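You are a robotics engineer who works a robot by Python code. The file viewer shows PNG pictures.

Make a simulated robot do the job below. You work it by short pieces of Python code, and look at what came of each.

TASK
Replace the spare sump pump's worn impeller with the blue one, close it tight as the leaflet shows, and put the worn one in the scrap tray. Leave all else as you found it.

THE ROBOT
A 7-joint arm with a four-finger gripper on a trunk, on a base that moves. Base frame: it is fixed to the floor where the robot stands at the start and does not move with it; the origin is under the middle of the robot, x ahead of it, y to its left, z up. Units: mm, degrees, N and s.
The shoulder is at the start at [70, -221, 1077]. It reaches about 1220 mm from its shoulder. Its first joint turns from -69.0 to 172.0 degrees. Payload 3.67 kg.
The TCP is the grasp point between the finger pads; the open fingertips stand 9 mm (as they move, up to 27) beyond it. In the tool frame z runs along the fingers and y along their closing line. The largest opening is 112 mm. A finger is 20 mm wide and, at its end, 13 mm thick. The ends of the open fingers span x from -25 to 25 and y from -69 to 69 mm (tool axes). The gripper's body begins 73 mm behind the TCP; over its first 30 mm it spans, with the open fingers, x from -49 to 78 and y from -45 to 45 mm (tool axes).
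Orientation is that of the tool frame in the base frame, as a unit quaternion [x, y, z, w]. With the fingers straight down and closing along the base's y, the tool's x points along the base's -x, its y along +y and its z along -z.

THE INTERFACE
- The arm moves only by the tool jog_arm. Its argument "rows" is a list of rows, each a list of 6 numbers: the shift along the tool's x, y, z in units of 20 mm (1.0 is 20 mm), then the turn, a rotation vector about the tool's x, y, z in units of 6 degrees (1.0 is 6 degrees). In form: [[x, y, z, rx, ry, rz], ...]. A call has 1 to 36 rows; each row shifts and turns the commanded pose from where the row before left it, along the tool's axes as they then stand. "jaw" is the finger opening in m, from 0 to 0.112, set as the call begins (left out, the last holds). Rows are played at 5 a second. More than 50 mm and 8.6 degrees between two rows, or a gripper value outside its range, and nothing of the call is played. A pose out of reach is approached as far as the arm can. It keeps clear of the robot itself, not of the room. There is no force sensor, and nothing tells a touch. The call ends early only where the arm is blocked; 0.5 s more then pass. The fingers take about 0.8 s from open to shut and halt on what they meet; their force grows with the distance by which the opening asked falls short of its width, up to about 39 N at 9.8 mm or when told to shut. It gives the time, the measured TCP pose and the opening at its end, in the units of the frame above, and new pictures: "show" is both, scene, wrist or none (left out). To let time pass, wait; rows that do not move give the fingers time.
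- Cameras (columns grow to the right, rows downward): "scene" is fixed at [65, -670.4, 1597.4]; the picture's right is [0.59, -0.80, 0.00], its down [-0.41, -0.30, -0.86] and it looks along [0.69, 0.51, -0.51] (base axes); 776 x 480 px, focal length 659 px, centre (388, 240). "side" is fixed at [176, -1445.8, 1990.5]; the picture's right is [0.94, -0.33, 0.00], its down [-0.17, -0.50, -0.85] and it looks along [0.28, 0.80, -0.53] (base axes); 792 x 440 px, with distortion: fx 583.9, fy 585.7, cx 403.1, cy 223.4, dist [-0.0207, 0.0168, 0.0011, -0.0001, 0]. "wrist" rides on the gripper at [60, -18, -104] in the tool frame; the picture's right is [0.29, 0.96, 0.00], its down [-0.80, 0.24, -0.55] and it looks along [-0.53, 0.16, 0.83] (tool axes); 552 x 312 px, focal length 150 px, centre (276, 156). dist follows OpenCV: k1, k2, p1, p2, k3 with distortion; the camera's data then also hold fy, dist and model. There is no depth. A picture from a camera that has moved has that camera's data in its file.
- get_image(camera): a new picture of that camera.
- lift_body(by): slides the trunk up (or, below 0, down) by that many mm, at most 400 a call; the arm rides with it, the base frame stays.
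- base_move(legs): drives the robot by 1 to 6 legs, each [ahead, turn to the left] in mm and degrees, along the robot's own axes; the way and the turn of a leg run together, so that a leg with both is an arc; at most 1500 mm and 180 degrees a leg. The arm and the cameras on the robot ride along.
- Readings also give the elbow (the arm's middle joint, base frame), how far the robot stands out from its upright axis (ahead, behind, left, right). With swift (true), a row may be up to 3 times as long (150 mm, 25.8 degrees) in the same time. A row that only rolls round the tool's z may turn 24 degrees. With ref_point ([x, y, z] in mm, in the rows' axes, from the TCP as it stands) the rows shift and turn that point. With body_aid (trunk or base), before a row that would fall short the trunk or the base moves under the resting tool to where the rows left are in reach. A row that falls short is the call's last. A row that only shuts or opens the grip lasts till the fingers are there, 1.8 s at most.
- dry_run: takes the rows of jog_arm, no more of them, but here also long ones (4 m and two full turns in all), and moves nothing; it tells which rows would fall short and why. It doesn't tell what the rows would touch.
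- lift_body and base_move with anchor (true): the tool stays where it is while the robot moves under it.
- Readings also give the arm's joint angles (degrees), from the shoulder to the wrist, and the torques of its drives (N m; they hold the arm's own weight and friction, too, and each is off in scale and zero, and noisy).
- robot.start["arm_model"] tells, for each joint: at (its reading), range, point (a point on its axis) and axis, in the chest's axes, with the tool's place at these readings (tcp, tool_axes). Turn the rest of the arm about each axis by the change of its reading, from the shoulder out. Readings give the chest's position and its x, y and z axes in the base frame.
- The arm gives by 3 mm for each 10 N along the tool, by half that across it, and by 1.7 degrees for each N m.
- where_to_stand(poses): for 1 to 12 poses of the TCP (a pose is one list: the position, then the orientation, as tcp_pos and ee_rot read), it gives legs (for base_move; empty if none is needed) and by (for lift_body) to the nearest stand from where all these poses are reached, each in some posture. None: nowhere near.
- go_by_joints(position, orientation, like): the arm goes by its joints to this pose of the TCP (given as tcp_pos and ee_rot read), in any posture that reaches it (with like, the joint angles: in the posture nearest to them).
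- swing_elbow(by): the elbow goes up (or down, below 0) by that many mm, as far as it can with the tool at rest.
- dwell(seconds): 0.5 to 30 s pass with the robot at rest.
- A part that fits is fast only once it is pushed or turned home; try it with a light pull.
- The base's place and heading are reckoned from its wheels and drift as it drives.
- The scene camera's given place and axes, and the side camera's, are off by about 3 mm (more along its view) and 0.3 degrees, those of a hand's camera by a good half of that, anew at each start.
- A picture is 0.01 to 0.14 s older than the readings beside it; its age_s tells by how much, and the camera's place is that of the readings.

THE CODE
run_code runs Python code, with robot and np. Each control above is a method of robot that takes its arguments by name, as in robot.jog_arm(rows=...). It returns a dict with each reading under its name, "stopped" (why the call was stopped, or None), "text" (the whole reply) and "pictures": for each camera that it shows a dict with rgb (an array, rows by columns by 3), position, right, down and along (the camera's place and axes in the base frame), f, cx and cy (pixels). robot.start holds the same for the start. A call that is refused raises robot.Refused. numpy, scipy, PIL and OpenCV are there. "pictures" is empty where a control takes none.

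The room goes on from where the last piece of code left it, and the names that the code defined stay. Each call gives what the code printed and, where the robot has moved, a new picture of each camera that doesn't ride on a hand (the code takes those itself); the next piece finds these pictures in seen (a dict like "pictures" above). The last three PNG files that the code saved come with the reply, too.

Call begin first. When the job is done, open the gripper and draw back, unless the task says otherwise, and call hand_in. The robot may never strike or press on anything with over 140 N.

Request:
begin()

```text
The code runs in /workdir/runs/start0.
clock: 0.0
tcp_pos: [215.6, 386.3, 1150.3]
ee_rot: [0.0, 1.0, 0.001, 0.0]
gripper_width: 112.2
joint angles: [122.0, -18.8, 109.8, 101.6, 121.1, 91.2, -53.8]
joint torques: [29.2, 16.58, 17.13, -8.94, 0.01, -0.02, 0.23]
elbow: [472.0, -21.1, 1342.0]
trunk travel left (down, up): [-525.0, 315.0]
robot x, y, heading: [1.9, -1.3, -0.1]
stands out: [569.0, 280.0, 463.0, 307.0]
chest position: [-0.1, 0.2, 1077.1]
chest axes: [[1.0, 0.0, -0.0001], [0.0, 1.0, 0.0], [0.0001, 0.0, 1.0]]
at 0 s; pictures: scene, side
```

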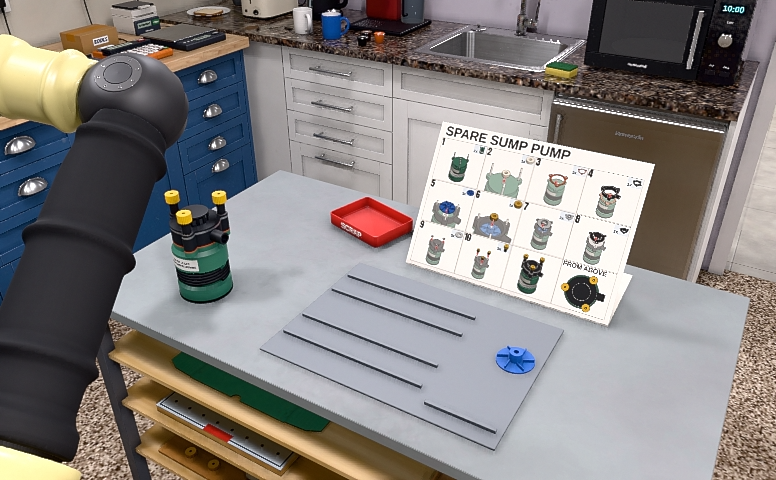

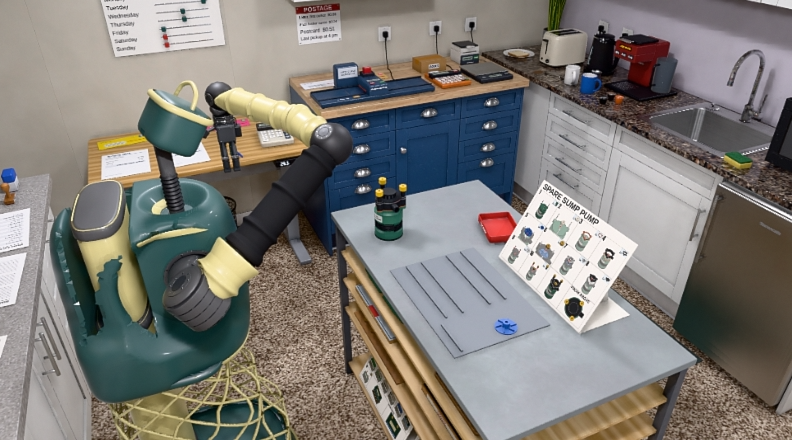

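```python
from PIL import Image
import cv2
print(robot.start.keys())
print(robot.start['arm_model'])
print(robot.start['text'])
s=robot.get_image(camera='scene')
print(s.keys())
p=s['pictures']['scene']
print({k:v for k,v in p.items() if k!='rgb'})
im=Image.fromarray(p['rgb'])
im.crop((395,110,665,335)).resize((1350,1125),Image.LANCZOS).save('leaf.png')
im.crop((150,170,270,320)).resize((840,1050),Image.LANCZOS).save('pump.png')
w=robot.get_image(camera='wrist')['pictures']['wrist']
print({k:v for k,v in w.items() if k!='rgb'})
Image.fromarray(w['rgb']).resize((1104,624),Image.LANCZOS).save('wrist.png')
```

```text
dict_keys(['stopped', 'text', 'clock', 'tcp_pos', 'ee_rot', 'gripper_width', 'joint angles', 'joint torques', 'elbow', 'trunk travel left (down, up)', 'robot x, y, heading', 'stands out', 'chest position', 'chest axes', 'pictures', 'arm_model'])
{'at': [122.04, -18.82, 109.78, 101.57, 121.08, 91.24, -53.83], 'range': [[-66.0, 170.0], [-23.0, 147.0], [-147.0, 147.0], [2.0, 144.0], [-164.0, 164.0], [-115.0, 115.0], [-172.0, 172.0]], 'point': [[69.9, -136.2, 0.1], [69.9, -221.5, 0.1], [195.0, -171.2, 78.4], [471.1, -21.2, 265.9], [406.1, 120.9, 288.3], [213.9, 384.6, 295.6], [213.9, 384.7, 240.6]], 'axis': [[0.0, -1.0, 0.0], [0.5307, 0.0, -0.8476], [0.8023, 0.3225, 0.5023], [-0.4068, -0.3204, 0.8555], [-0.589, 0.8079, 0.0225], [-0.8081, -0.5891, -0.0014], [0.0006, 0.0015, -1.0]], 'slides': [False, False, False, False, False, False, False], 'tcp': [214.0, 385.0, 74.1], 'tool_axes': [[-1.0, 0.0014, -0.0006], [0.0014, 1.0, 0.0015], [0.0006, 0.0015, -1.0]]}
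clock: 0.0
tcp_pos: [215.6, 386.3, 1150.3]
ee_rot: [0.0, 1.0, 0.001, 0.0]
gripper_width: 112.2
joint angles: [122.0, -18.8, 109.8, 101.6, 121.1, 91.2, -53.8]
joint torques: [29.2, 16.58, 17.13, -8.94, 0.01, -0.02, 0.23]
elbow: [472.0, -21.1, 1342.0]
trunk travel left (down, up): [-525.0, 315.0]
robot x, y, heading: [1.9, -1.3, -0.1]
stands out: [569.0, 280.0, 463.0, 307.0]
chest position: [-0.1, 0.2, 1077.1]
chest axes: [[1.0, 0.0, -0.0001], [0.0, 1.0, 0.0], [0.0001, 0.0, 1.0]]
dict_keys(['stopped', 'text', 'taken', 'pictures'])
{'position': array([  65. , -670.4, 1597.4]), 'right': array([ 0.5935, -0.8048,  0.    ]), 'down': array([-0.4126, -0.3043, -0.8586]), 'along': array([ 0.691 ,  0.5096, -0.5127]), 'f': 659.4, 'cx': 388.0, 'cy': 240.0, 'age_s': 0.036}
{'position': array([ 153.8,  368.1, 1254. ]), 'right': array([-2.863e-01,  9.581e-01, -8.000e-04]), 'down': array([0.7969, 0.2387, 0.5548]), 'along': array([ 0.5319,  0.1583, -0.832 ]), 'f': 149.6, 'cx': 276.0, 'cy': 156.0, 'age_s': 0.04}
at 0 s; pictures: leaf.png, pump.png, wrist.png
```

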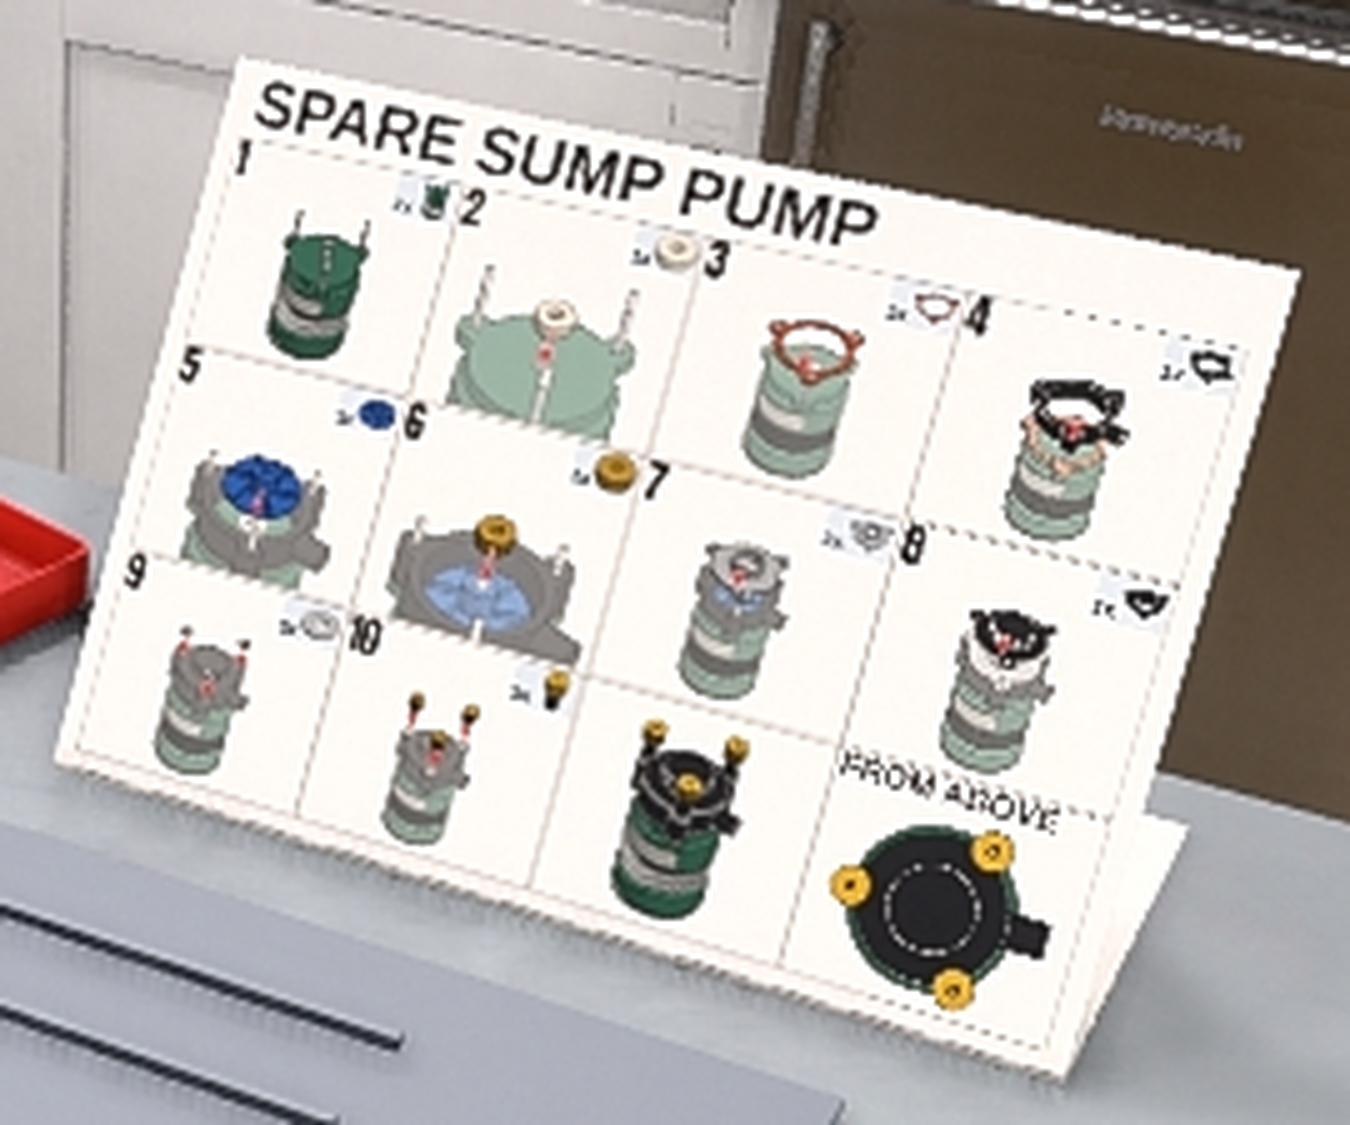

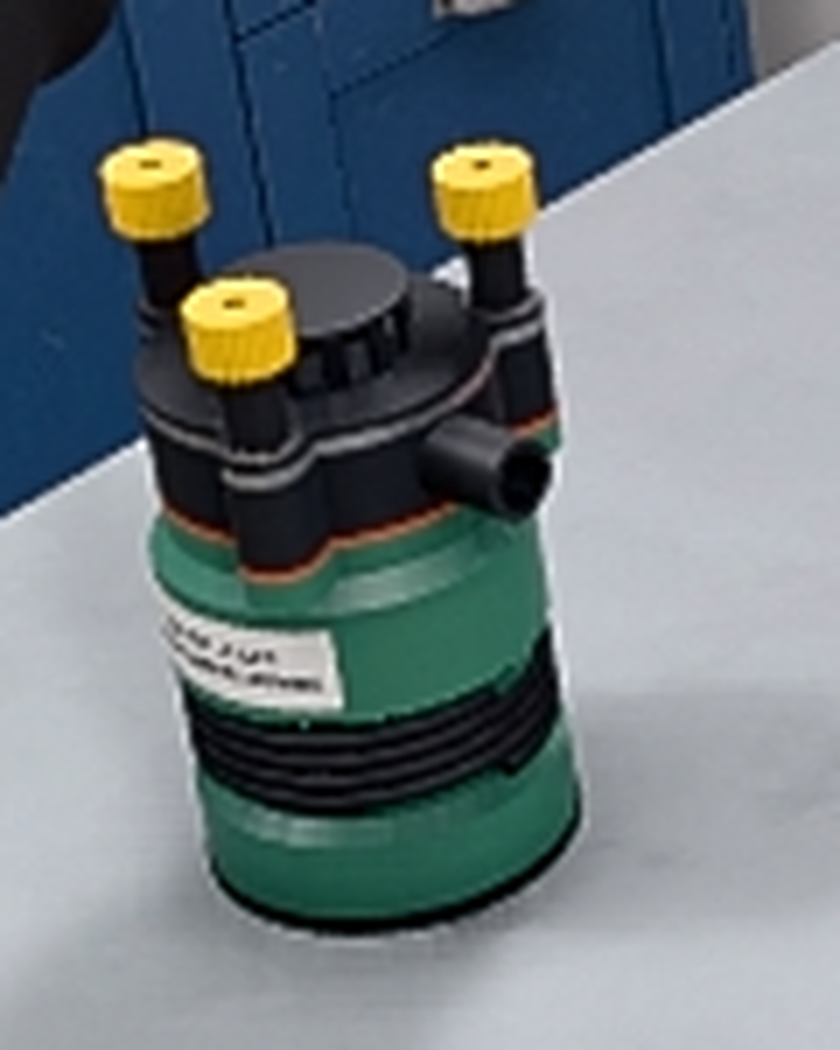

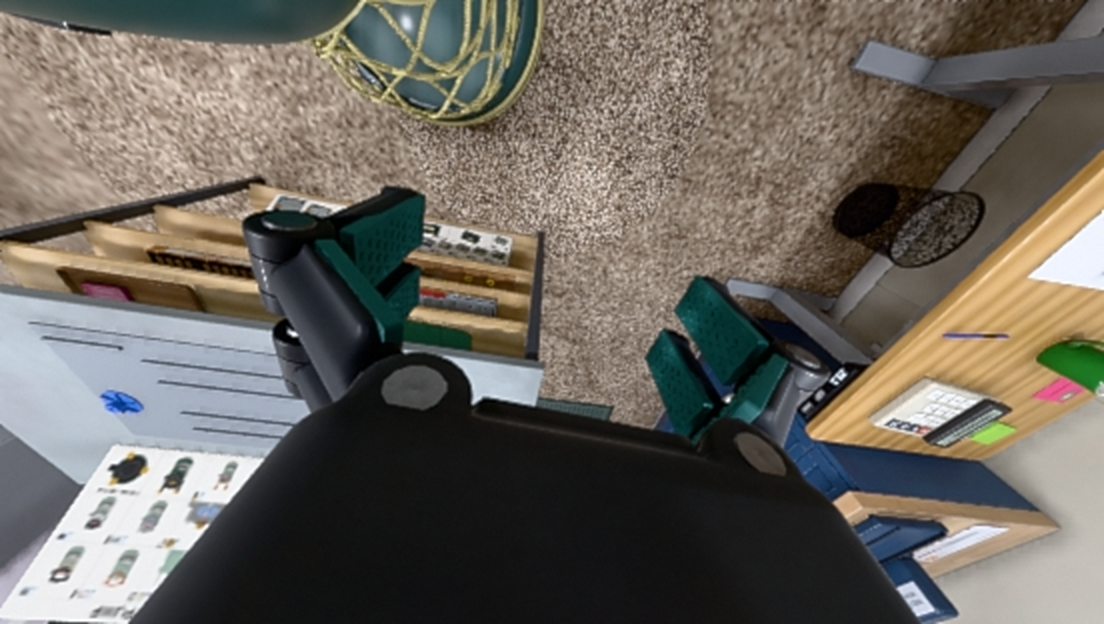

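```python
from scipy.spatial.transform import Rotation as Rot
from scipy.optimize import least_squares
S0=robot.get_image(camera='scene')['pictures']['scene']
D0=robot.get_image(camera='side')['pictures']['side']
print({k:v for k,v in D0.items() if k!='rgb'})
def ray(c,u,v):
    fx=c['f']; fy=c.get('fy',fx)
    if 'dist' in c and c['dist'] is not None:
        K=np.array([[fx,0,c['cx']],[0,fy,c['cy']],[0,0,1.]])
        x,y=cv2.undistortPoints(np.array([[[u,v]]],float),K,np.array(c['dist'],float)).ravel()
    else:
        x=(u-c['cx'])/fx; y=(v-c['cy'])/fy
    d=np.array(c['along'])+x*np.array(c['right'])+y*np.array(c['down'])
    return np.array(c['position'],float), d/np.linalg.norm(d)
def proj(c,P):
    P=np.atleast_2d(np.array(P,float))-np.array(c['position'])
    z=P@np.array(c['along']); x=P@np.array(c['right'])/z; y=P@np.array(c['down'])/z
    fx=c['f']; fy=c.get('fy',fx)
    if 'dist' in c and c['dist'] is not None:
        k1,k2,p1,p2,k3=c['dist']; r2=x*x+y*y; rad=1+k1*r2+k2*r2**2+k3*r2**3
        x,y=x*rad+2*p1*x*y+p2*(r2+2*x*x), y*rad+p1*(r2+2*y*y)+2*p2*x*y
    return np.stack([c['cx']+fx*x,c['cy']+fy*y],1)
def tri(obs):
    A=np.zeros((3,3)); b=np.zeros(3)
    for c,u,v in obs:
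        o,d=ray(c,u,v); M=np.eye(3)-np.outer(d,d); A+=M; b+=M@o
    P=np.linalg.solve(A,b)
    return P,[np.round(proj(c,P)[0]-[u,v],2) for c,u,v in obs]
def onz(c,u,v,z):
    o,d=ray(c,u,v); return o+d*(z-o[2])/d[2]
from PIL import ImageDraw
def crop(c,box,k,name,marks=None,grid=0,gamma=1.0):
    rgb=c['rgb']
    if gamma!=1: rgb=(255*(rgb/255.)**gamma).astype(np.uint8)
    im=Image.fromarray(rgb).crop(box); im=im.resize((im.width*k,im.height*k),Image.BICUBIC)
    d=ImageDraw.Draw(im)
    if grid:
        for u in range((box[0]//grid+1)*grid,box[2],grid):
            x=(u-box[0]+.5)*k; d.line([(x,0),(x,8)],fill=(255,0,255)); d.text((x+2,8),str(u),fill=(255,0,255))
        for v in range((box[1]//grid+1)*grid,box[3],grid):
            y=(v-box[1]+.5)*k; d.line([(0,y),(8,y)],fill=(255,0,255)); d.text((10,y-5),str(v),fill=(255,0,255))
    if marks is not None:
        for u,v in marks:
            x=(u-box[0]+.5)*k; y=(v-box[1]+.5)*k
            d.ellipse([x-1.5,y-1.5,x+1.5,y+1.5],fill=(255,0,0))
    if name: im.save(name)
    return im
crop(D0,(360,165,420,250),12,'a.png',grid=10)
crop(S0,(155,180,245,310),9,'b.png',grid=10)
crop(S0,(485,335,545,385),16,'c.png',grid=10)
print(tri([(S0,282,170),(D0,479,180)]))
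print(tri([(S0,749,297),(D0,697,360)]))
print(tri([(S0,260,348),(D0,390,270)]))
print(tri([(S0,563,330),(D0,550,324)]))
print(tri([(S0,495,449),(D0,455,358)]))
print(tri([(S0,517,352),(D0,506,322)]))
```

```text
{'position': array([  176. , -1445.8,  1990.5]), 'right': array([ 0.9438, -0.3306,  0.    ]), 'down': array([-0.1742, -0.4974, -0.8499]), 'along': array([ 0.2809,  0.8021, -0.527 ]), 'f': 583.9, 'cx': 403.1, 'cy': 223.4, 'fy': 585.7, 'dist': array([-0.0207,  0.0168,  0.0011, -0.0001,  0.    ]), 'model': 'radial', 'age_s': 0.032}
(array([1210.54406424,  531.53269488,  840.26295691]), [array([0.25, 0.71]), array([-0.06, -0.47])])
(array([1319.40786258, -618.30933218,  840.47745685]), [array([0.53, 2.94]), array([ 0.44, -2.02])])
(array([650.30741071,  39.06334754, 844.3205563 ]), [array([0.02, 0.29]), array([ 0.  , -0.14])])
(array([1008.07420923, -367.81604006,  846.21931382]), [array([0.06, 0.68]), array([ 0.08, -0.38])])
(array([ 692.23209987, -400.70668492,  845.45033069]), [array([0.02, 1.13]), array([ 0.21, -0.51])])
(array([ 876.78440226, -339.92659188,  869.89127899]), [array([0.1 , 1.14]), array([ 0.16, -0.61])])
at 0 s; pictures: a.png, b.png, c.png
```

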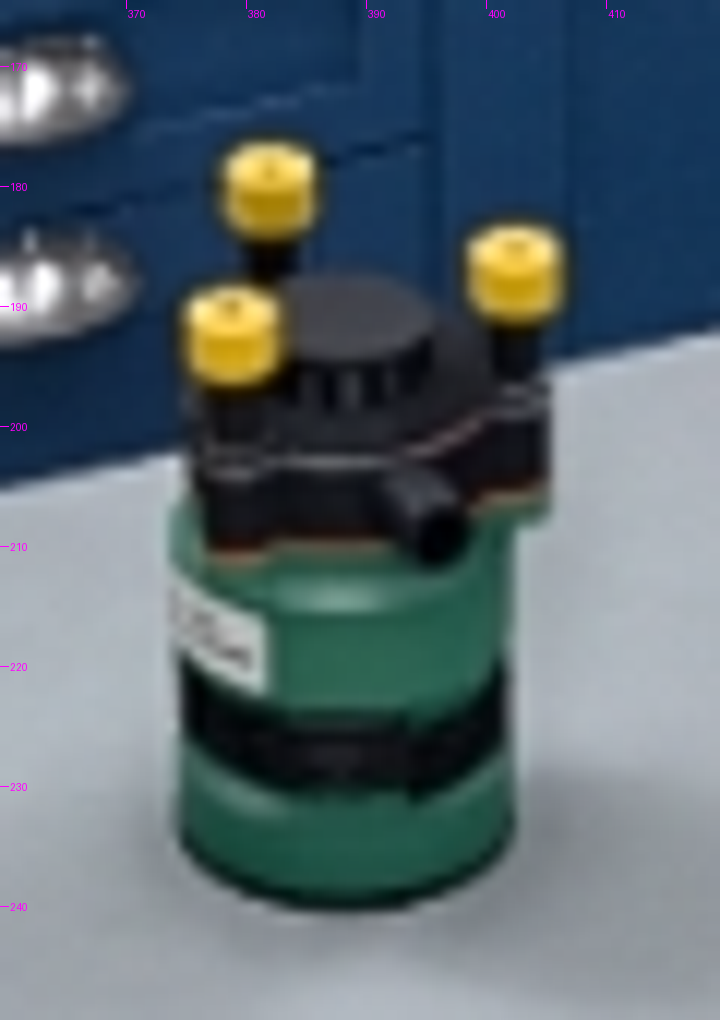

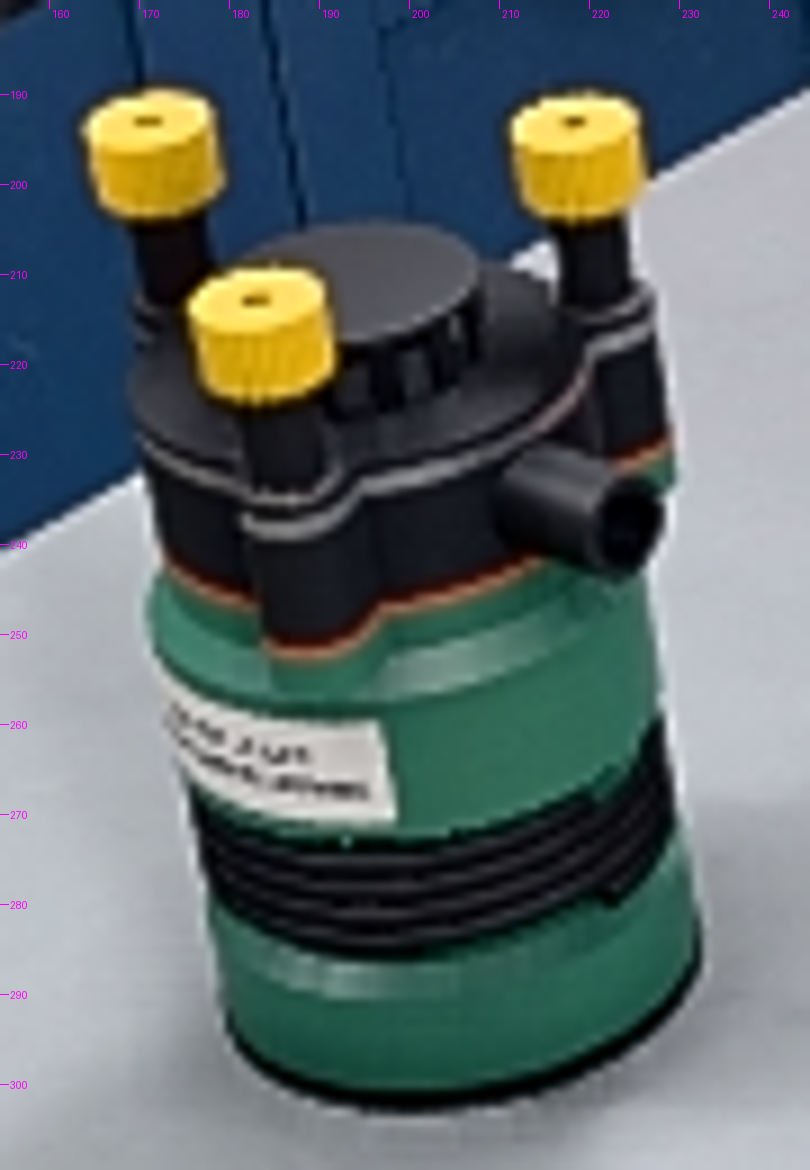

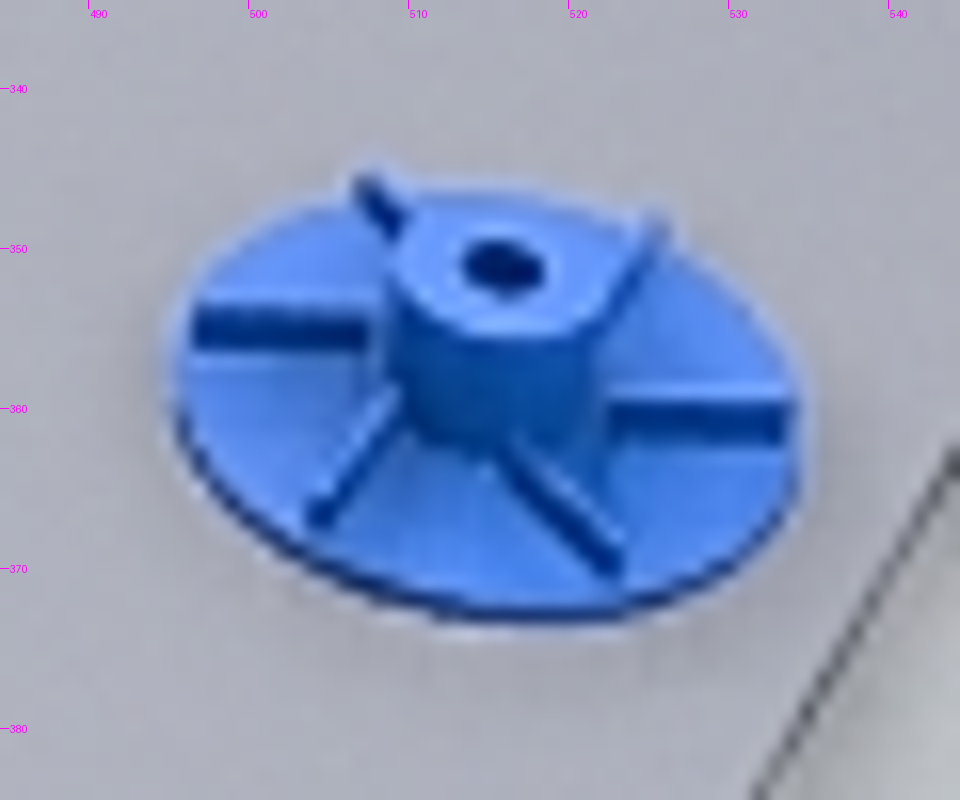

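```python
np.set_printoptions(precision=2,suppress=True)
K_A=tri([(S0,183.0,212.9),(D0,378.8,190.0)]);print(K_A)
K_B=tri([(S0,218.3,193.1),(D0,402.5,185.2)]);print(K_B)
K_C=tri([(S0,171.1,193.0),(D0,382,178.5)]);print(K_C)
print(tri([(S0,193.5,210.7),(D0,388,191)]))
for a,b in [(K_A,K_B),(K_B,K_C),(K_C,K_A)]: print(np.linalg.norm(a[0]-b[0]))
for n,(u,v) in dict(r1a=(348,275),r1b=(475,317),r2a=(333,289),r2b=(461,334),r3a=(303,315),r3b=(437,366),r4a=(285,330),r4b=(421,385),r5a=(425,403),r5b=(495,431)).items(): print(n,onz(S0,u,v,851))
for n,(u,v) in dict(a=(331,213),b=(367,197),c=(412,219),d=(376,238)).items(): print(n,onz(S0,u,v,865))
for n,(u,v) in dict(a=(406,262),b=(608,325),c=(631,275)).items(): print(n,onz(S0,u,v,841))
print(tri([(S0,443,122),(D0,545,180)]),tri([(S0,654,164),(D0,637,245)]))
crop(S0,(250,255,570,455),4,'a.png',grid=20)
crop(S0,(320,185,425,255),8,'b.png',grid=10)
```

```text
(array([ 675.37,  230.14, 1040.64]), [array([0.02, 0.05]), array([-0.04, -0.02])])
(array([ 763.29,  237.62, 1040.83]), [array([0.19, 0.52]), array([-0.05, -0.29])])
(array([ 711.75,  309.5 , 1040.43]), [array([0.22, 0.53]), array([-0.07, -0.29])])
(array([ 716.44,  256.46, 1017.37]), [array([0.27, 0.75]), array([-0.06, -0.42])])
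88.2388796855326
88.4425243166201
87.30033000103403
r1a [911.44  54.6  851.  ]
r1b [ 943.11 -222.43  851.  ]
r2a [855.85  47.01 851.  ]
r2b [ 885.19 -227.18  851.  ]
r3a [759.07  37.33 851.  ]
r3b [ 788.79 -238.45  851.  ]
r4a [707.23  33.21 851.  ]
r4b [ 735.29 -242.24  851.  ]
r5a [ 705.73 -269.66  851.  ]
r5b [ 719.64 -385.27  851.  ]
a [1072.    236.97  865.  ]
b [1185.95  219.74  865.  ]
c [1160.14   69.01  865.  ]
d [1043.43   83.64  865.  ]
a [1033.91   -3.24  841.  ]
b [1079.18 -425.46  841.  ]
c [1267.89 -403.67  841.  ]
(array([1179.25,    8.58, 1103.92]), [array([0.33, 1.12]), array([-0.06, -0.73])]) (array([1211.67, -413.73, 1109.3 ]), [array([0.36, 1.74]), array([ 0.07, -1.15])])
at 0 s; pictures: a.png, b.png
```

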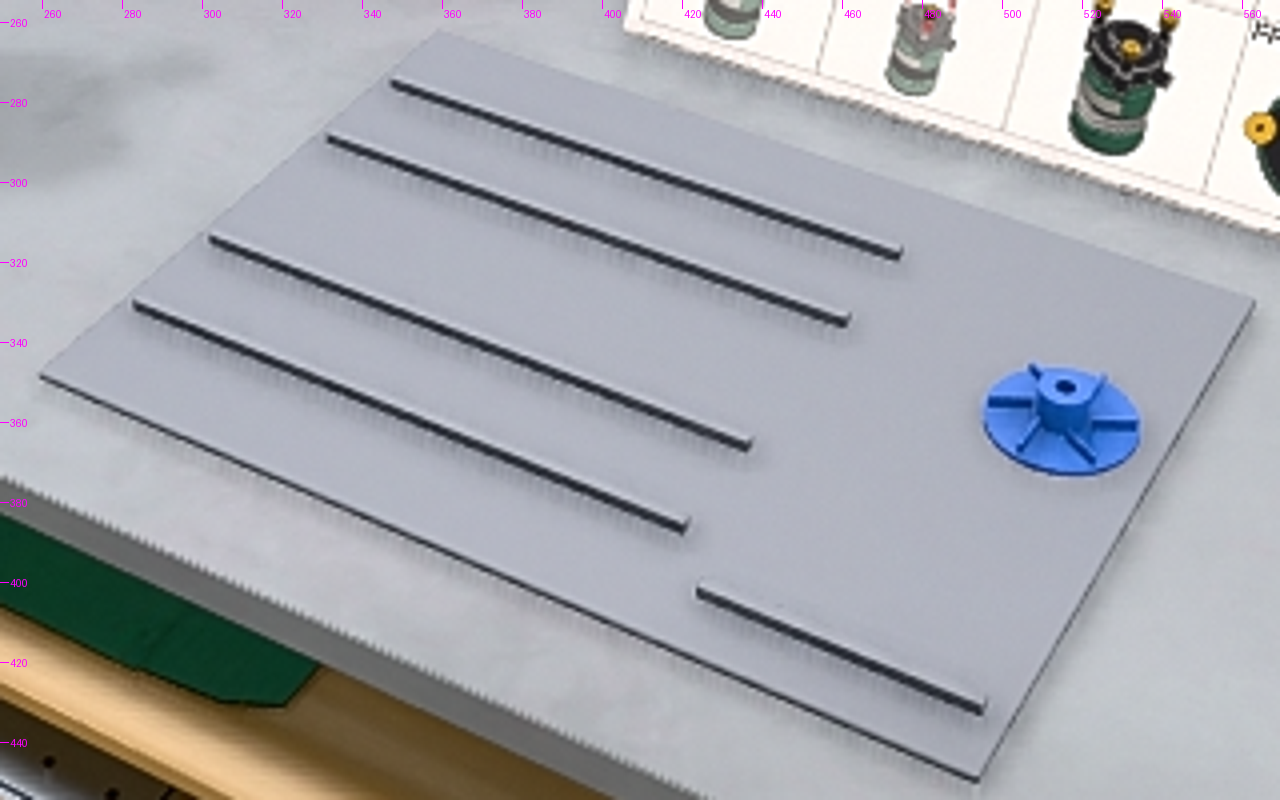

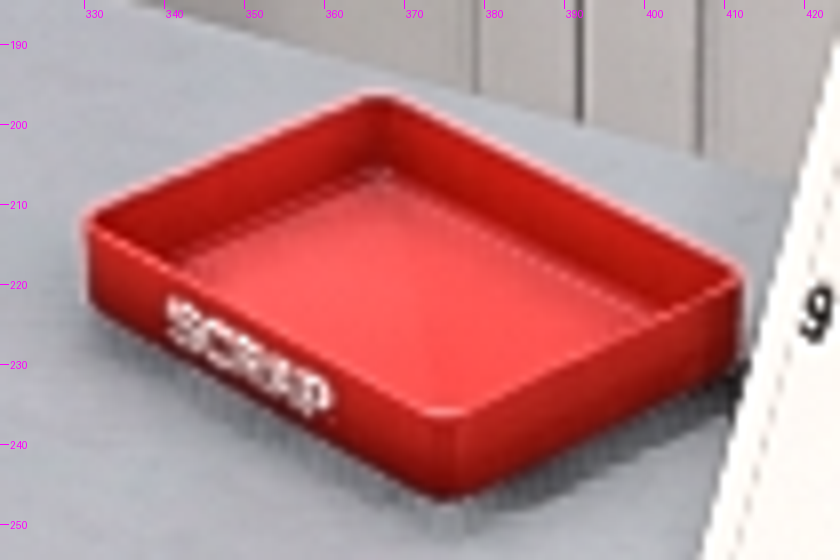

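```python
R0=np.diag([-1.,1,-1])
def Ryaw(psi): return Rot.from_euler('z',psi,degrees=True).as_matrix()@R0
class St: pass
st=St(); st.r=robot.start
st.p=np.array(robot.start['tcp_pos'],float); st.R=Rot.from_quat(robot.start['ee_rot']).as_matrix(); st.jaw=0.112
def meas(r=None):
    r=r or st.r
    return np.array(r['tcp_pos'],float), Rot.from_quat(r['ee_rot']).as_matrix()
def yawof(R):
    M=R@R0.T; return np.degrees(np.arctan2(M[1,0]-M[0,1],M[0,0]+M[1,1]))
def mkrows(p0,Ra,p1,Rb,step=30.,astep=8.,n=None):
    rv=Rot.from_matrix(Ra.T@Rb).as_rotvec()
    if n is None: n=int(max(1,np.ceil(np.linalg.norm(p1-p0)/step),np.ceil(np.degrees(np.linalg.norm(rv))/astep)))
    rows=[]; R=Ra.copy(); d=(p1-p0)/n; dR=Rot.from_rotvec(rv/n).as_matrix()
    for i in range(n):
        rows.append(list(R.T@d/20)+list(np.degrees(rv/n)/6)); R=R@dR
    return rows
def status(tag=''):
    p,R=meas(); r=st.r
    e=np.degrees(Rot.from_matrix(R@st.R.T).as_rotvec())
    print(tag,'t=%.1f'%r['clock'],'p',p,'err',p-st.p,'yaw %.1f'%yawof(R),'rerr',e,'w',r['gripper_width'],'j7',r['joint angles'][6],'stop',r['stopped'])
def play(rows,jaw=None,show=None,**kw):
    for i in range(0,len(rows),36):
        ch=[[float(x) for x in row] for row in rows[i:i+36]]
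        a=dict(rows=ch,**kw)
        if jaw is not None: a['jaw']=float(jaw); st.jaw=jaw
        if show and i+36>=len(rows): a['show']=show
        r=robot.jog_arm(**a); st.r=r
        for row in ch:
            st.p=st.p+st.R@np.array(row[:3])*20
            st.R=st.R@Rot.from_rotvec(np.radians(np.array(row[3:])*6)).as_matrix()
        if r['stopped']:
            print('STOPPED',r['text']); st.p,st.R=meas(); raise RuntimeError('stopped')
    return r
def go(p=None,R=None,yaw=None,jaw=None,step=30.,astep=8.,show=None,quiet=False,n=None):
    p=st.p.copy() if p is None else np.array(p,float)
    if yaw is not None: R=Ryaw(yaw)
    if R is None: R=st.R
    r=play(mkrows(st.p,st.R,p,R,step,astep,n),jaw,show)
    if not quiet: status()
    return r
def dry(p,R):
    return robot.dry_run(rows=[[float(x) for x in r] for r in mkrows(st.p,st.R,np.array(p,float),R,60,15)])['text']
def cam(n): return robot.get_image(camera=n)['pictures'][n]
print(dry([640,259,1150],Ryaw(0)))
r=go([640,259,1150],yaw=0)
print(r['text'])
W=cam('wrist'); crop(W,(0,0,552,312),3,'a.png',grid=50)
```

```text
every row is in reach
 t=3.5 p [ 638.6  255.7 1151.5] err [-1.4 -3.3  1.5] yaw 0.0 rerr [0.11 0.11 0.  ] w 112.2 j7 -96.6 stop None
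clock: 3.5
tcp_pos: [638.6, 255.7, 1151.5]
ee_rot: [0.0, 1.0, 0.001, -0.001]
gripper_width: 112.2
joint angles: [112.1, 2.5, 96.7, 82.7, 111.4, 99.8, -96.6]
joint torques: [48.39, 6.2, 16.65, -5.97, -0.08, -0.32, 0.09]
elbow: [552.1, -208.1, 1278.1]
joints allow a turn about the tool's z of: [300.0, -80.0]
trunk travel left (down, up): [-525.0, 315.0]
robot x, y, heading: [1.9, -1.3, -0.1]
stands out: [688.0, 280.0, 334.0, 300.0]
chest position: [-0.1, 0.2, 1077.5]
chest axes: [[1.0, 0.0001, 0.0], [-0.0001, 1.0, 0.0], [0.0, 0.0, 1.0]]
at 4 s; pictures: scene, side, a.png
```

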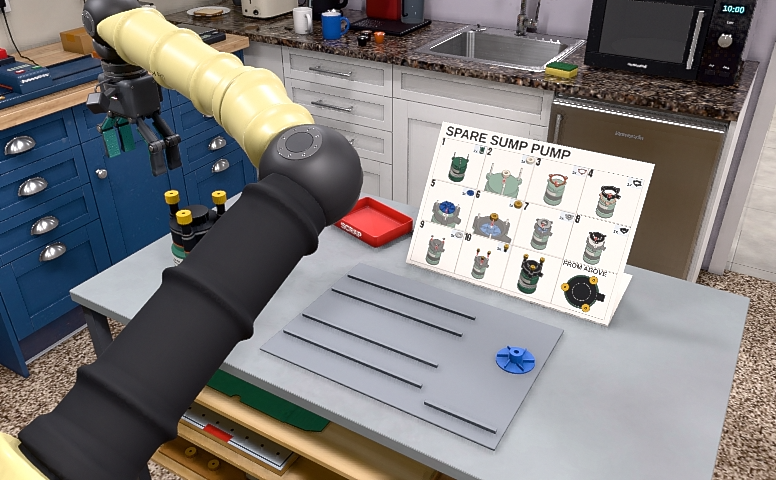

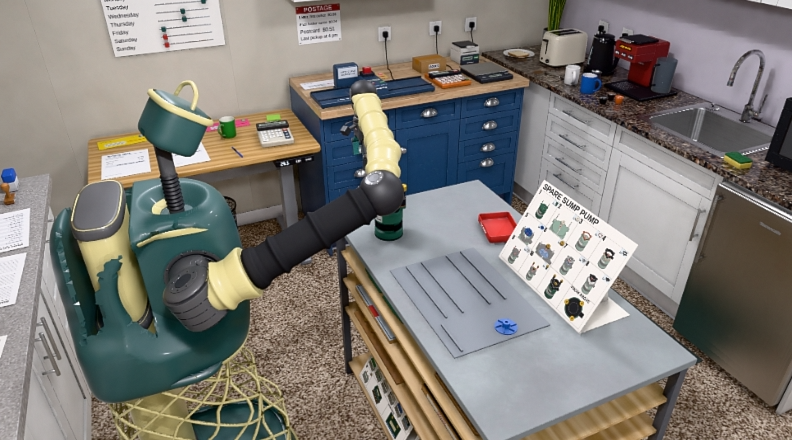

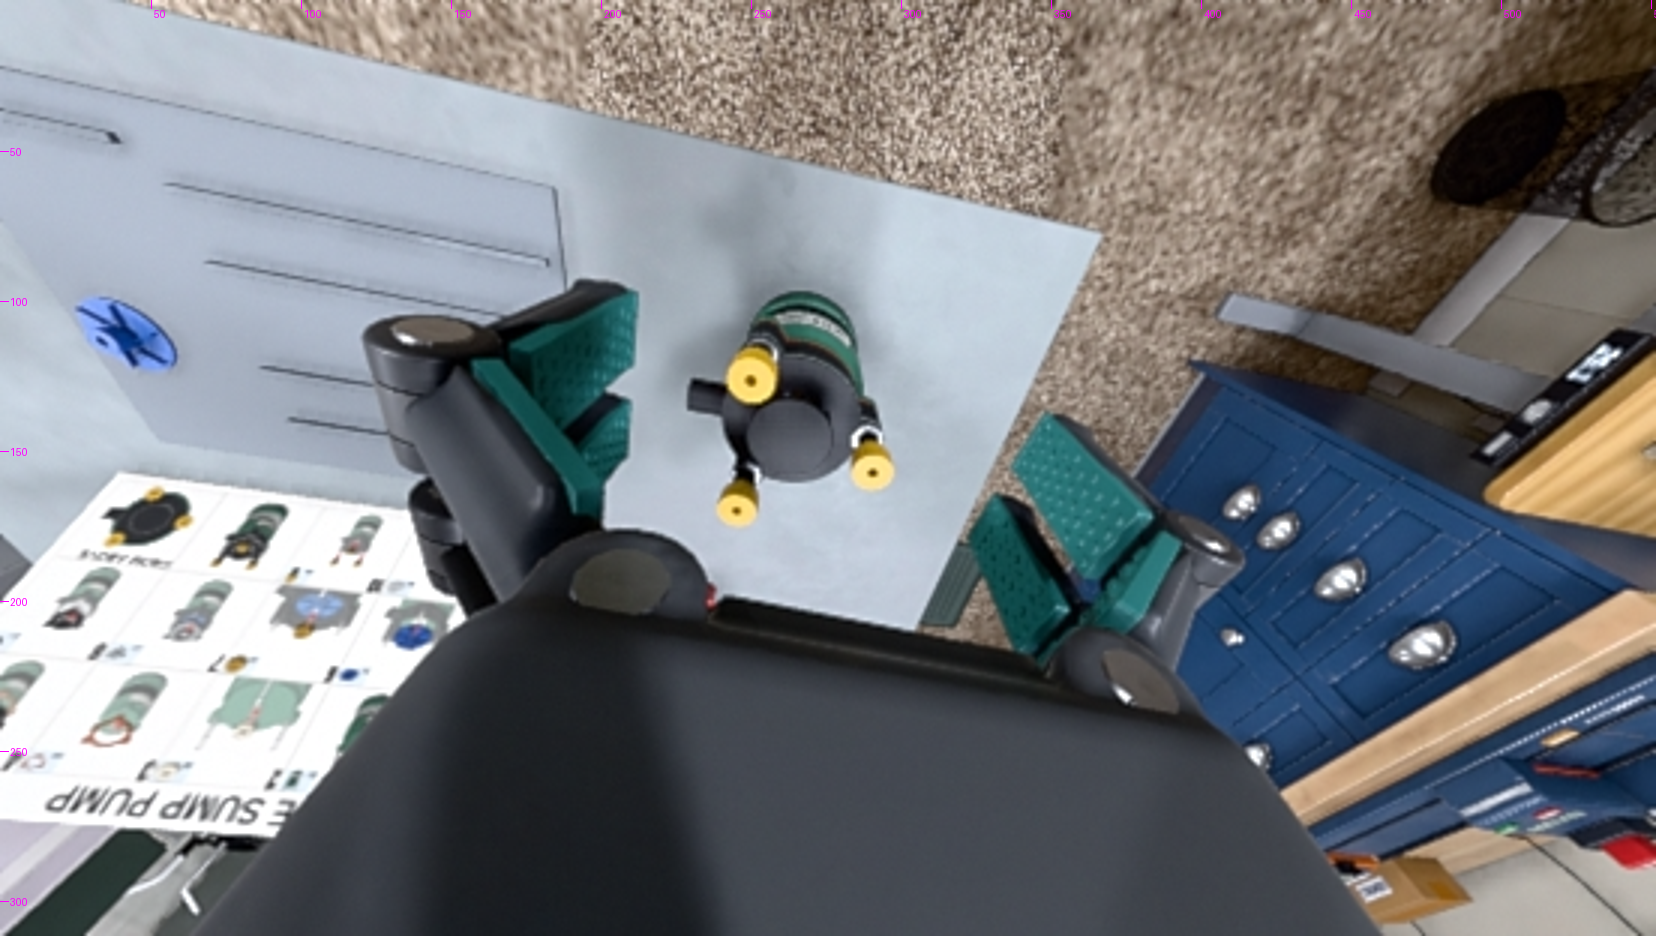

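```python
r=robot.swing_elbow(by=120); st.r=r; print(r['text'])
status('after swing')
for d in ([0,0,0],[0,0,0],[5,0,0],[0,5,0],[0,0,5],[-5,-5,-5]):
    go(st.p+np.array(d))
```

```text
clock: 4.9
tcp_pos: [638.9, 256.8, 1152.0]
ee_rot: [0.0, 1.0, 0.0, 0.0]
gripper_width: 112.2
joint angles: [128.1, 1.6, 76.7, 82.7, 129.4, 85.1, -105.2]
joint torques: [43.82, 11.57, 14.44, -11.5, -0.14, -0.04, 0.2]
elbow: [483.3, -198.3, 1392.3]
trunk travel left (down, up): [-525.0, 315.0]
robot x, y, heading: [1.9, -1.3, -0.1]
stands out: [690.0, 280.0, 334.0, 300.0]
chest position: [-0.3, 0.6, 1075.3]
chest axes: [[1.0, 0.0, 0.0003], [0.0, 1.0, -0.0001], [-0.0003, 0.0001, 1.0]]
after swing t=4.9 p [ 638.9  256.8 1152. ] err [-1.1 -2.2  2. ] yaw 0.0 rerr [-0.  0.  0.] w 112.2 j7 -105.2 stop None
 t=5.3 p [ 639.2  256.7 1151.9] err [-0.8 -2.3  1.9] yaw 0.0 rerr [0.11 0.   0.  ] w 112.2 j7 -105.1 stop None
 t=5.8 p [ 638.1  254.7 1151.1] err [-1.9 -4.3  1.1] yaw 0.0 rerr [0.11 0.   0.  ] w 112.2 j7 -105.1 stop None
 t=6.5 p [ 644.3  256.9 1151.4] err [-0.7 -2.1  1.4] yaw 0.0 rerr [0.11 0.   0.  ] w 112.2 j7 -105.6 stop None
 t=7.0 p [ 644.2  260.9 1150.4] err [-0.8 -3.1  0.4] yaw 0.0 rerr [-0.  0.  0.] w 112.2 j7 -105.6 stop None
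 t=7.5 p [ 644.   260.8 1157.7] err [-1.  -3.2  2.7] yaw 0.0 rerr [0.11 0.   0.  ] w 112.2 j7 -105.7 stop None
 t=8.1 p [ 638.6  257.5 1151.3] err [-1.4 -1.5  1.3] yaw 0.0 rerr [0.11 0.   0.  ] w 112.2 j7 -105.1 stop None
at 8 s; pictures: scene, side
```

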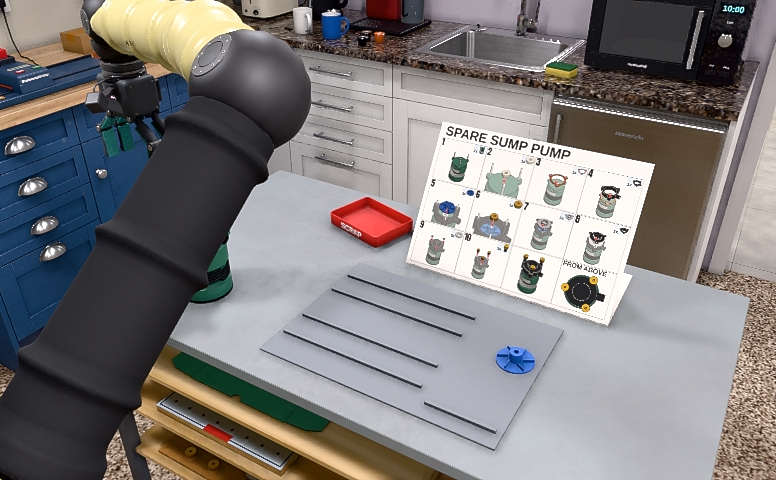

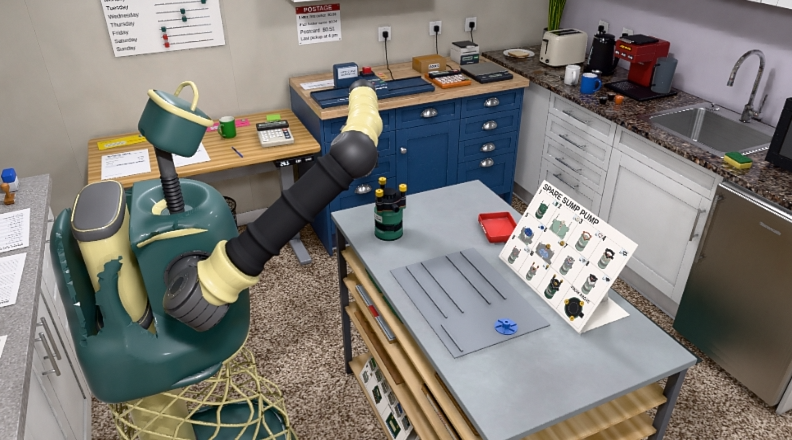

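```python
st.p=st.p+np.array([-1.1,-2.7,1.4])
r=robot.swing_elbow(by=-130); st.r=r
go([800,-100,1150],yaw=0)
n=np.cross(np.array([1079.,-425,841])-[1034,-3,841],np.array([1195.,-202,1106])-[1056,-214,841]); n/=np.linalg.norm(n)
if n[2]<0:n=-n
print(n)
zl=-n; yl=np.cross(zl,[0,0,-1.]); yl/=np.linalg.norm(yl)
if yl[1]<0: yl=-yl
xl=np.cross(yl,zl); RL=np.stack([xl,yl,zl],1); print(RL)
LC=np.array([1125,-208,975.])
print(dry(LC+n*150-xl*50+yl*100,RL))
go(LC+n*150-xl*50+yl*100,R=RL)
go(LC+n*55-xl*50+yl*100,R=RL,step=20)
W=cam('wrist'); 
crop(W,(76,0,476,230),4,None).rotate(180).save('a.png')
go(LC+n*55-xl*50-yl*60,R=RL,step=20)
W=cam('wrist'); 
crop(W,(76,0,476,230),4,None).rotate(180).save('b.png')
```

```text
t=13.1 p [ 798.9  -96.4 1150.9] err [-1.1  3.6  0.9] yaw 0.0 rerr [0.11 0.   0.  ] w 112.2 j7 -126.1 stop None
[-0.88 -0.09  0.47]
[[-0.46 -0.11  0.88]
 [-0.05  0.99  0.09]
 [-0.88  0.   -0.47]]
every row is in reach
 t=15.3 p [1002.8 -118.3 1090.4] err [-2.77  1.87  1.29] yaw 6.2 rerr [-0.18  0.1  -0.03] w 112.2 j7 -112.8 stop None
 t=16.8 p [1089.1 -111.3 1043.9] err [-0.06 -0.05 -0.96] yaw 6.2 rerr [0.02 0.02 0.09] w 112.2 j7 -116.9 stop None
 t=18.9 p [1104.7 -268.9 1045.7] err [-1.43  1.45  0.84] yaw 6.2 rerr [-0.07 -0.09  0.02] w 112.2 j7 -130.7 stop None
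at 19 s; pictures: scene, side, a.png, b.png
```

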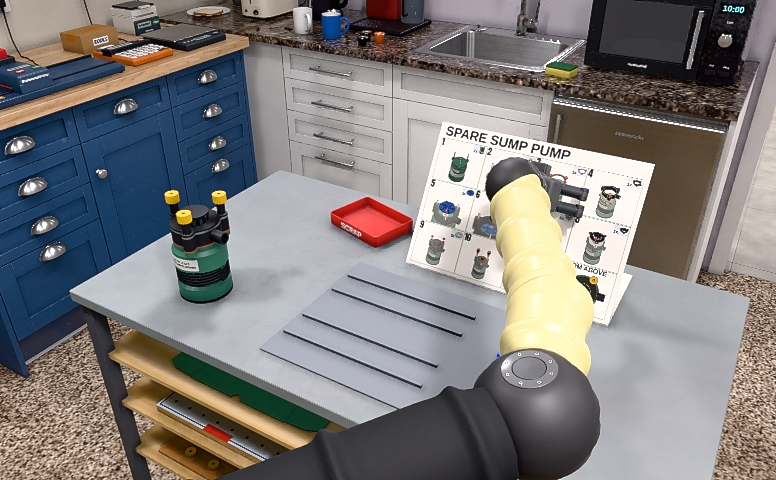

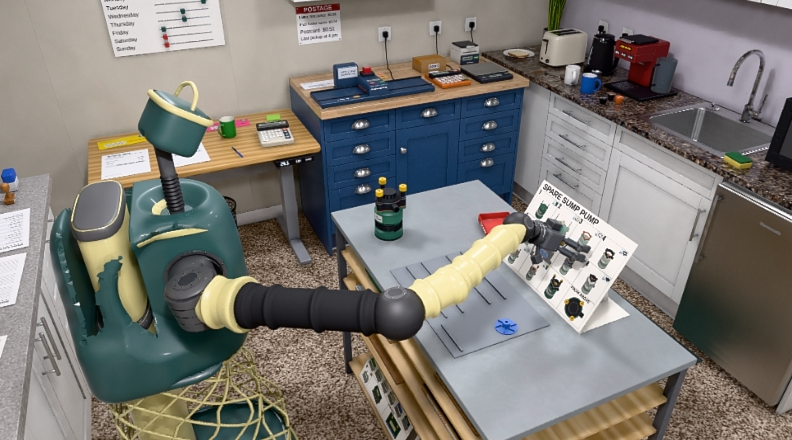

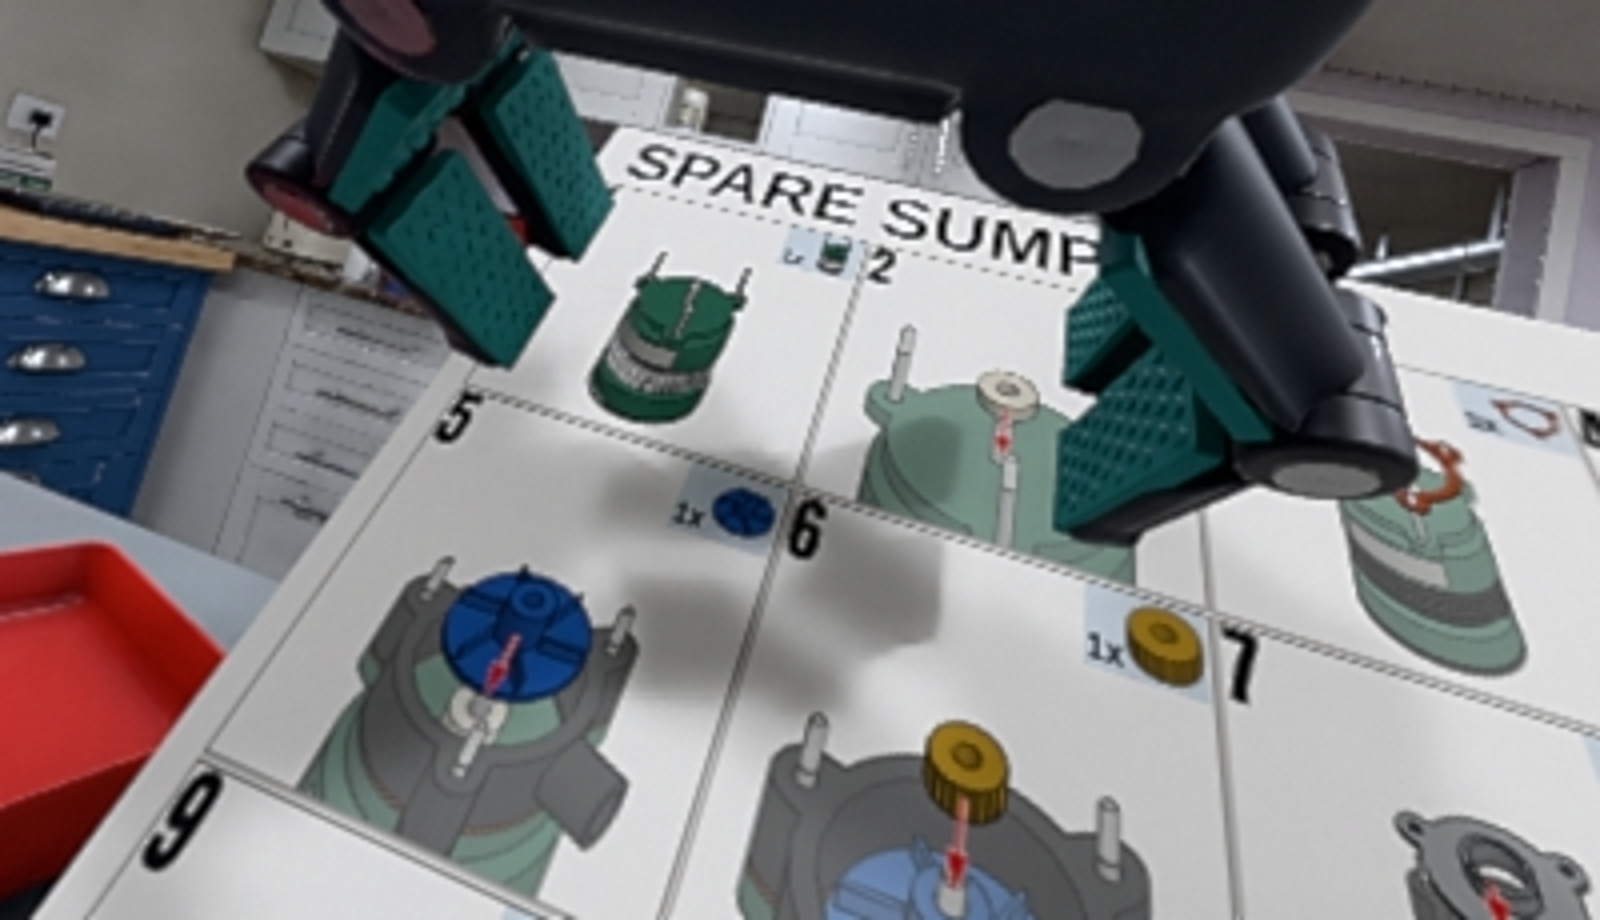

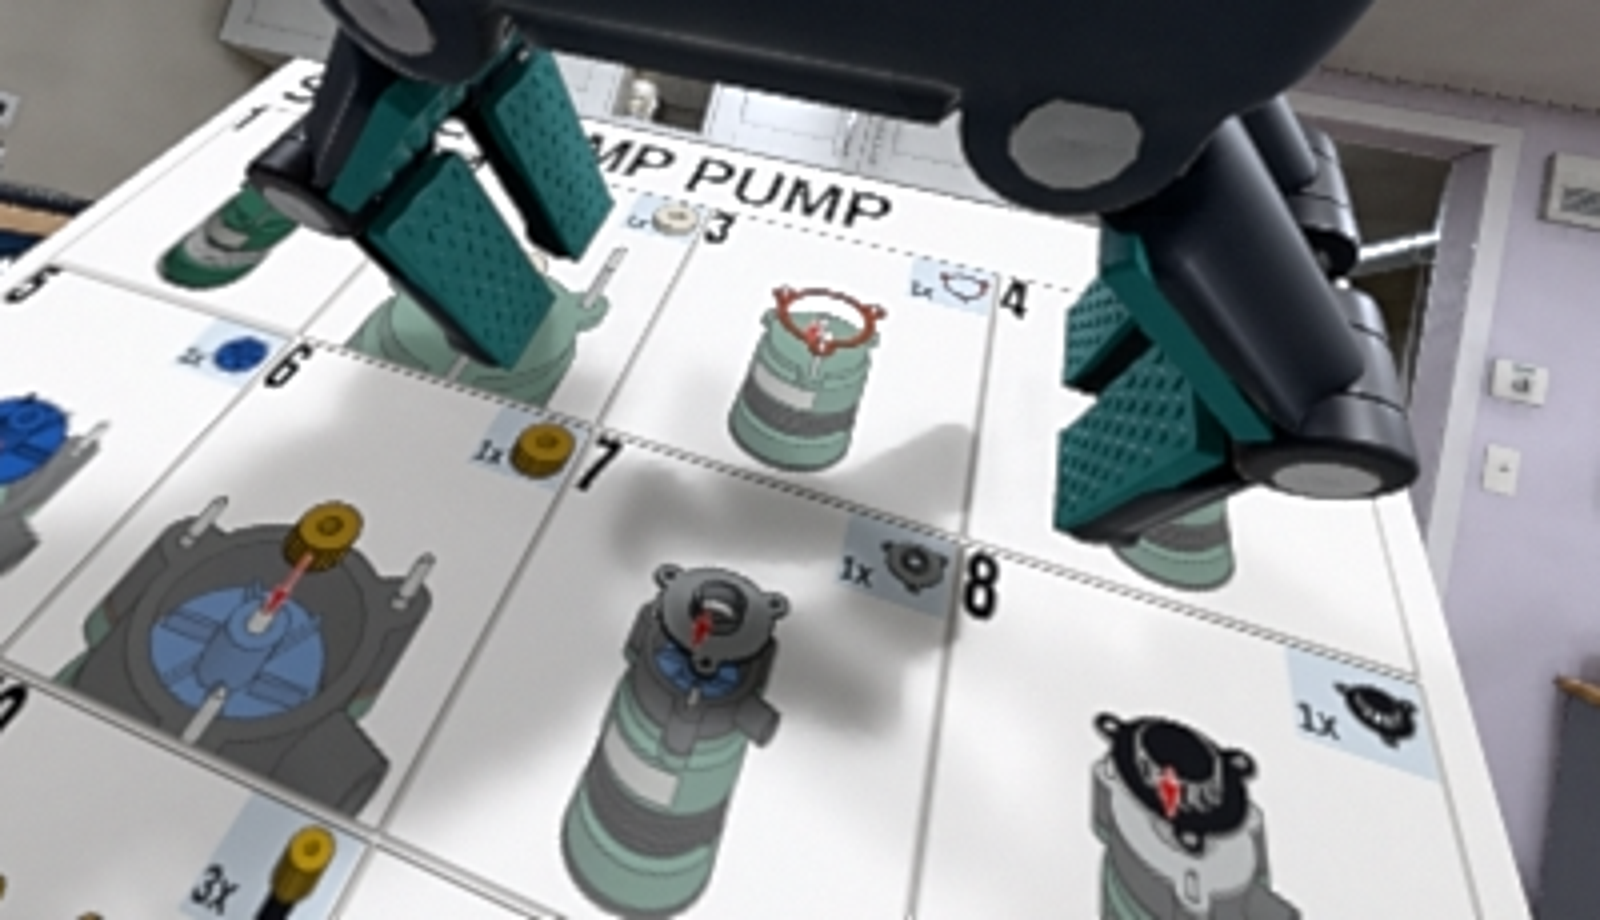

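```python
def rect_leaf(W,cen,wmm,hmm,k,name):
    a=np.arange(0,wmm*k)/k-wmm/2; b=np.arange(0,hmm*k)/k-hmm/2
    A,B=np.meshgrid(a,b)
    P=cen[None,None]-A[...,None]*yl+B[...,None]*xl
    uv=proj(W,P.reshape(-1,3)).reshape(A.shape+(2,)).astype(np.float32)
    Image.fromarray(cv2.remap(W['rgb'],uv[...,0],uv[...,1],cv2.INTER_CUBIC)).save(name)
go(LC+n*55+xl*45-yl*90,R=RL,step=20)
W=cam('wrist'); rect_leaf(W,LC+xl*60-yl*90,240,150,5,'a.png')
go(LC+n*55+xl*45+yl*110,R=RL,step=20)
W=cam('wrist'); rect_leaf(W,LC+xl*60+yl*110,240,150,5,'b.png')
go(LC+n*180-xl*50+yl*110,R=RL,step=20)
```

```text
t=20.9 p [1065.1 -305.   959.7] err [-0.21 -0.12 -1.1 ] yaw 6.2 rerr [ 0.03 -0.08  0.08] w 112.2 j7 -122.2 stop None
 t=23.3 p [1043.6 -104.3  961.8] err [-0.5  1.7  1. ] yaw 6.2 rerr [-0.08  0.01  0.03] w 112.2 j7 -108.0 stop None
 t=25.9 p [ 976.1 -112.5 1102.3] err [-2.01  0.54 -0.79] yaw 6.2 rerr [ 0.03 -0.08  0.08] w 112.2 j7 -112.7 stop None
at 26 s; pictures: scene, side, a.png, b.png
```

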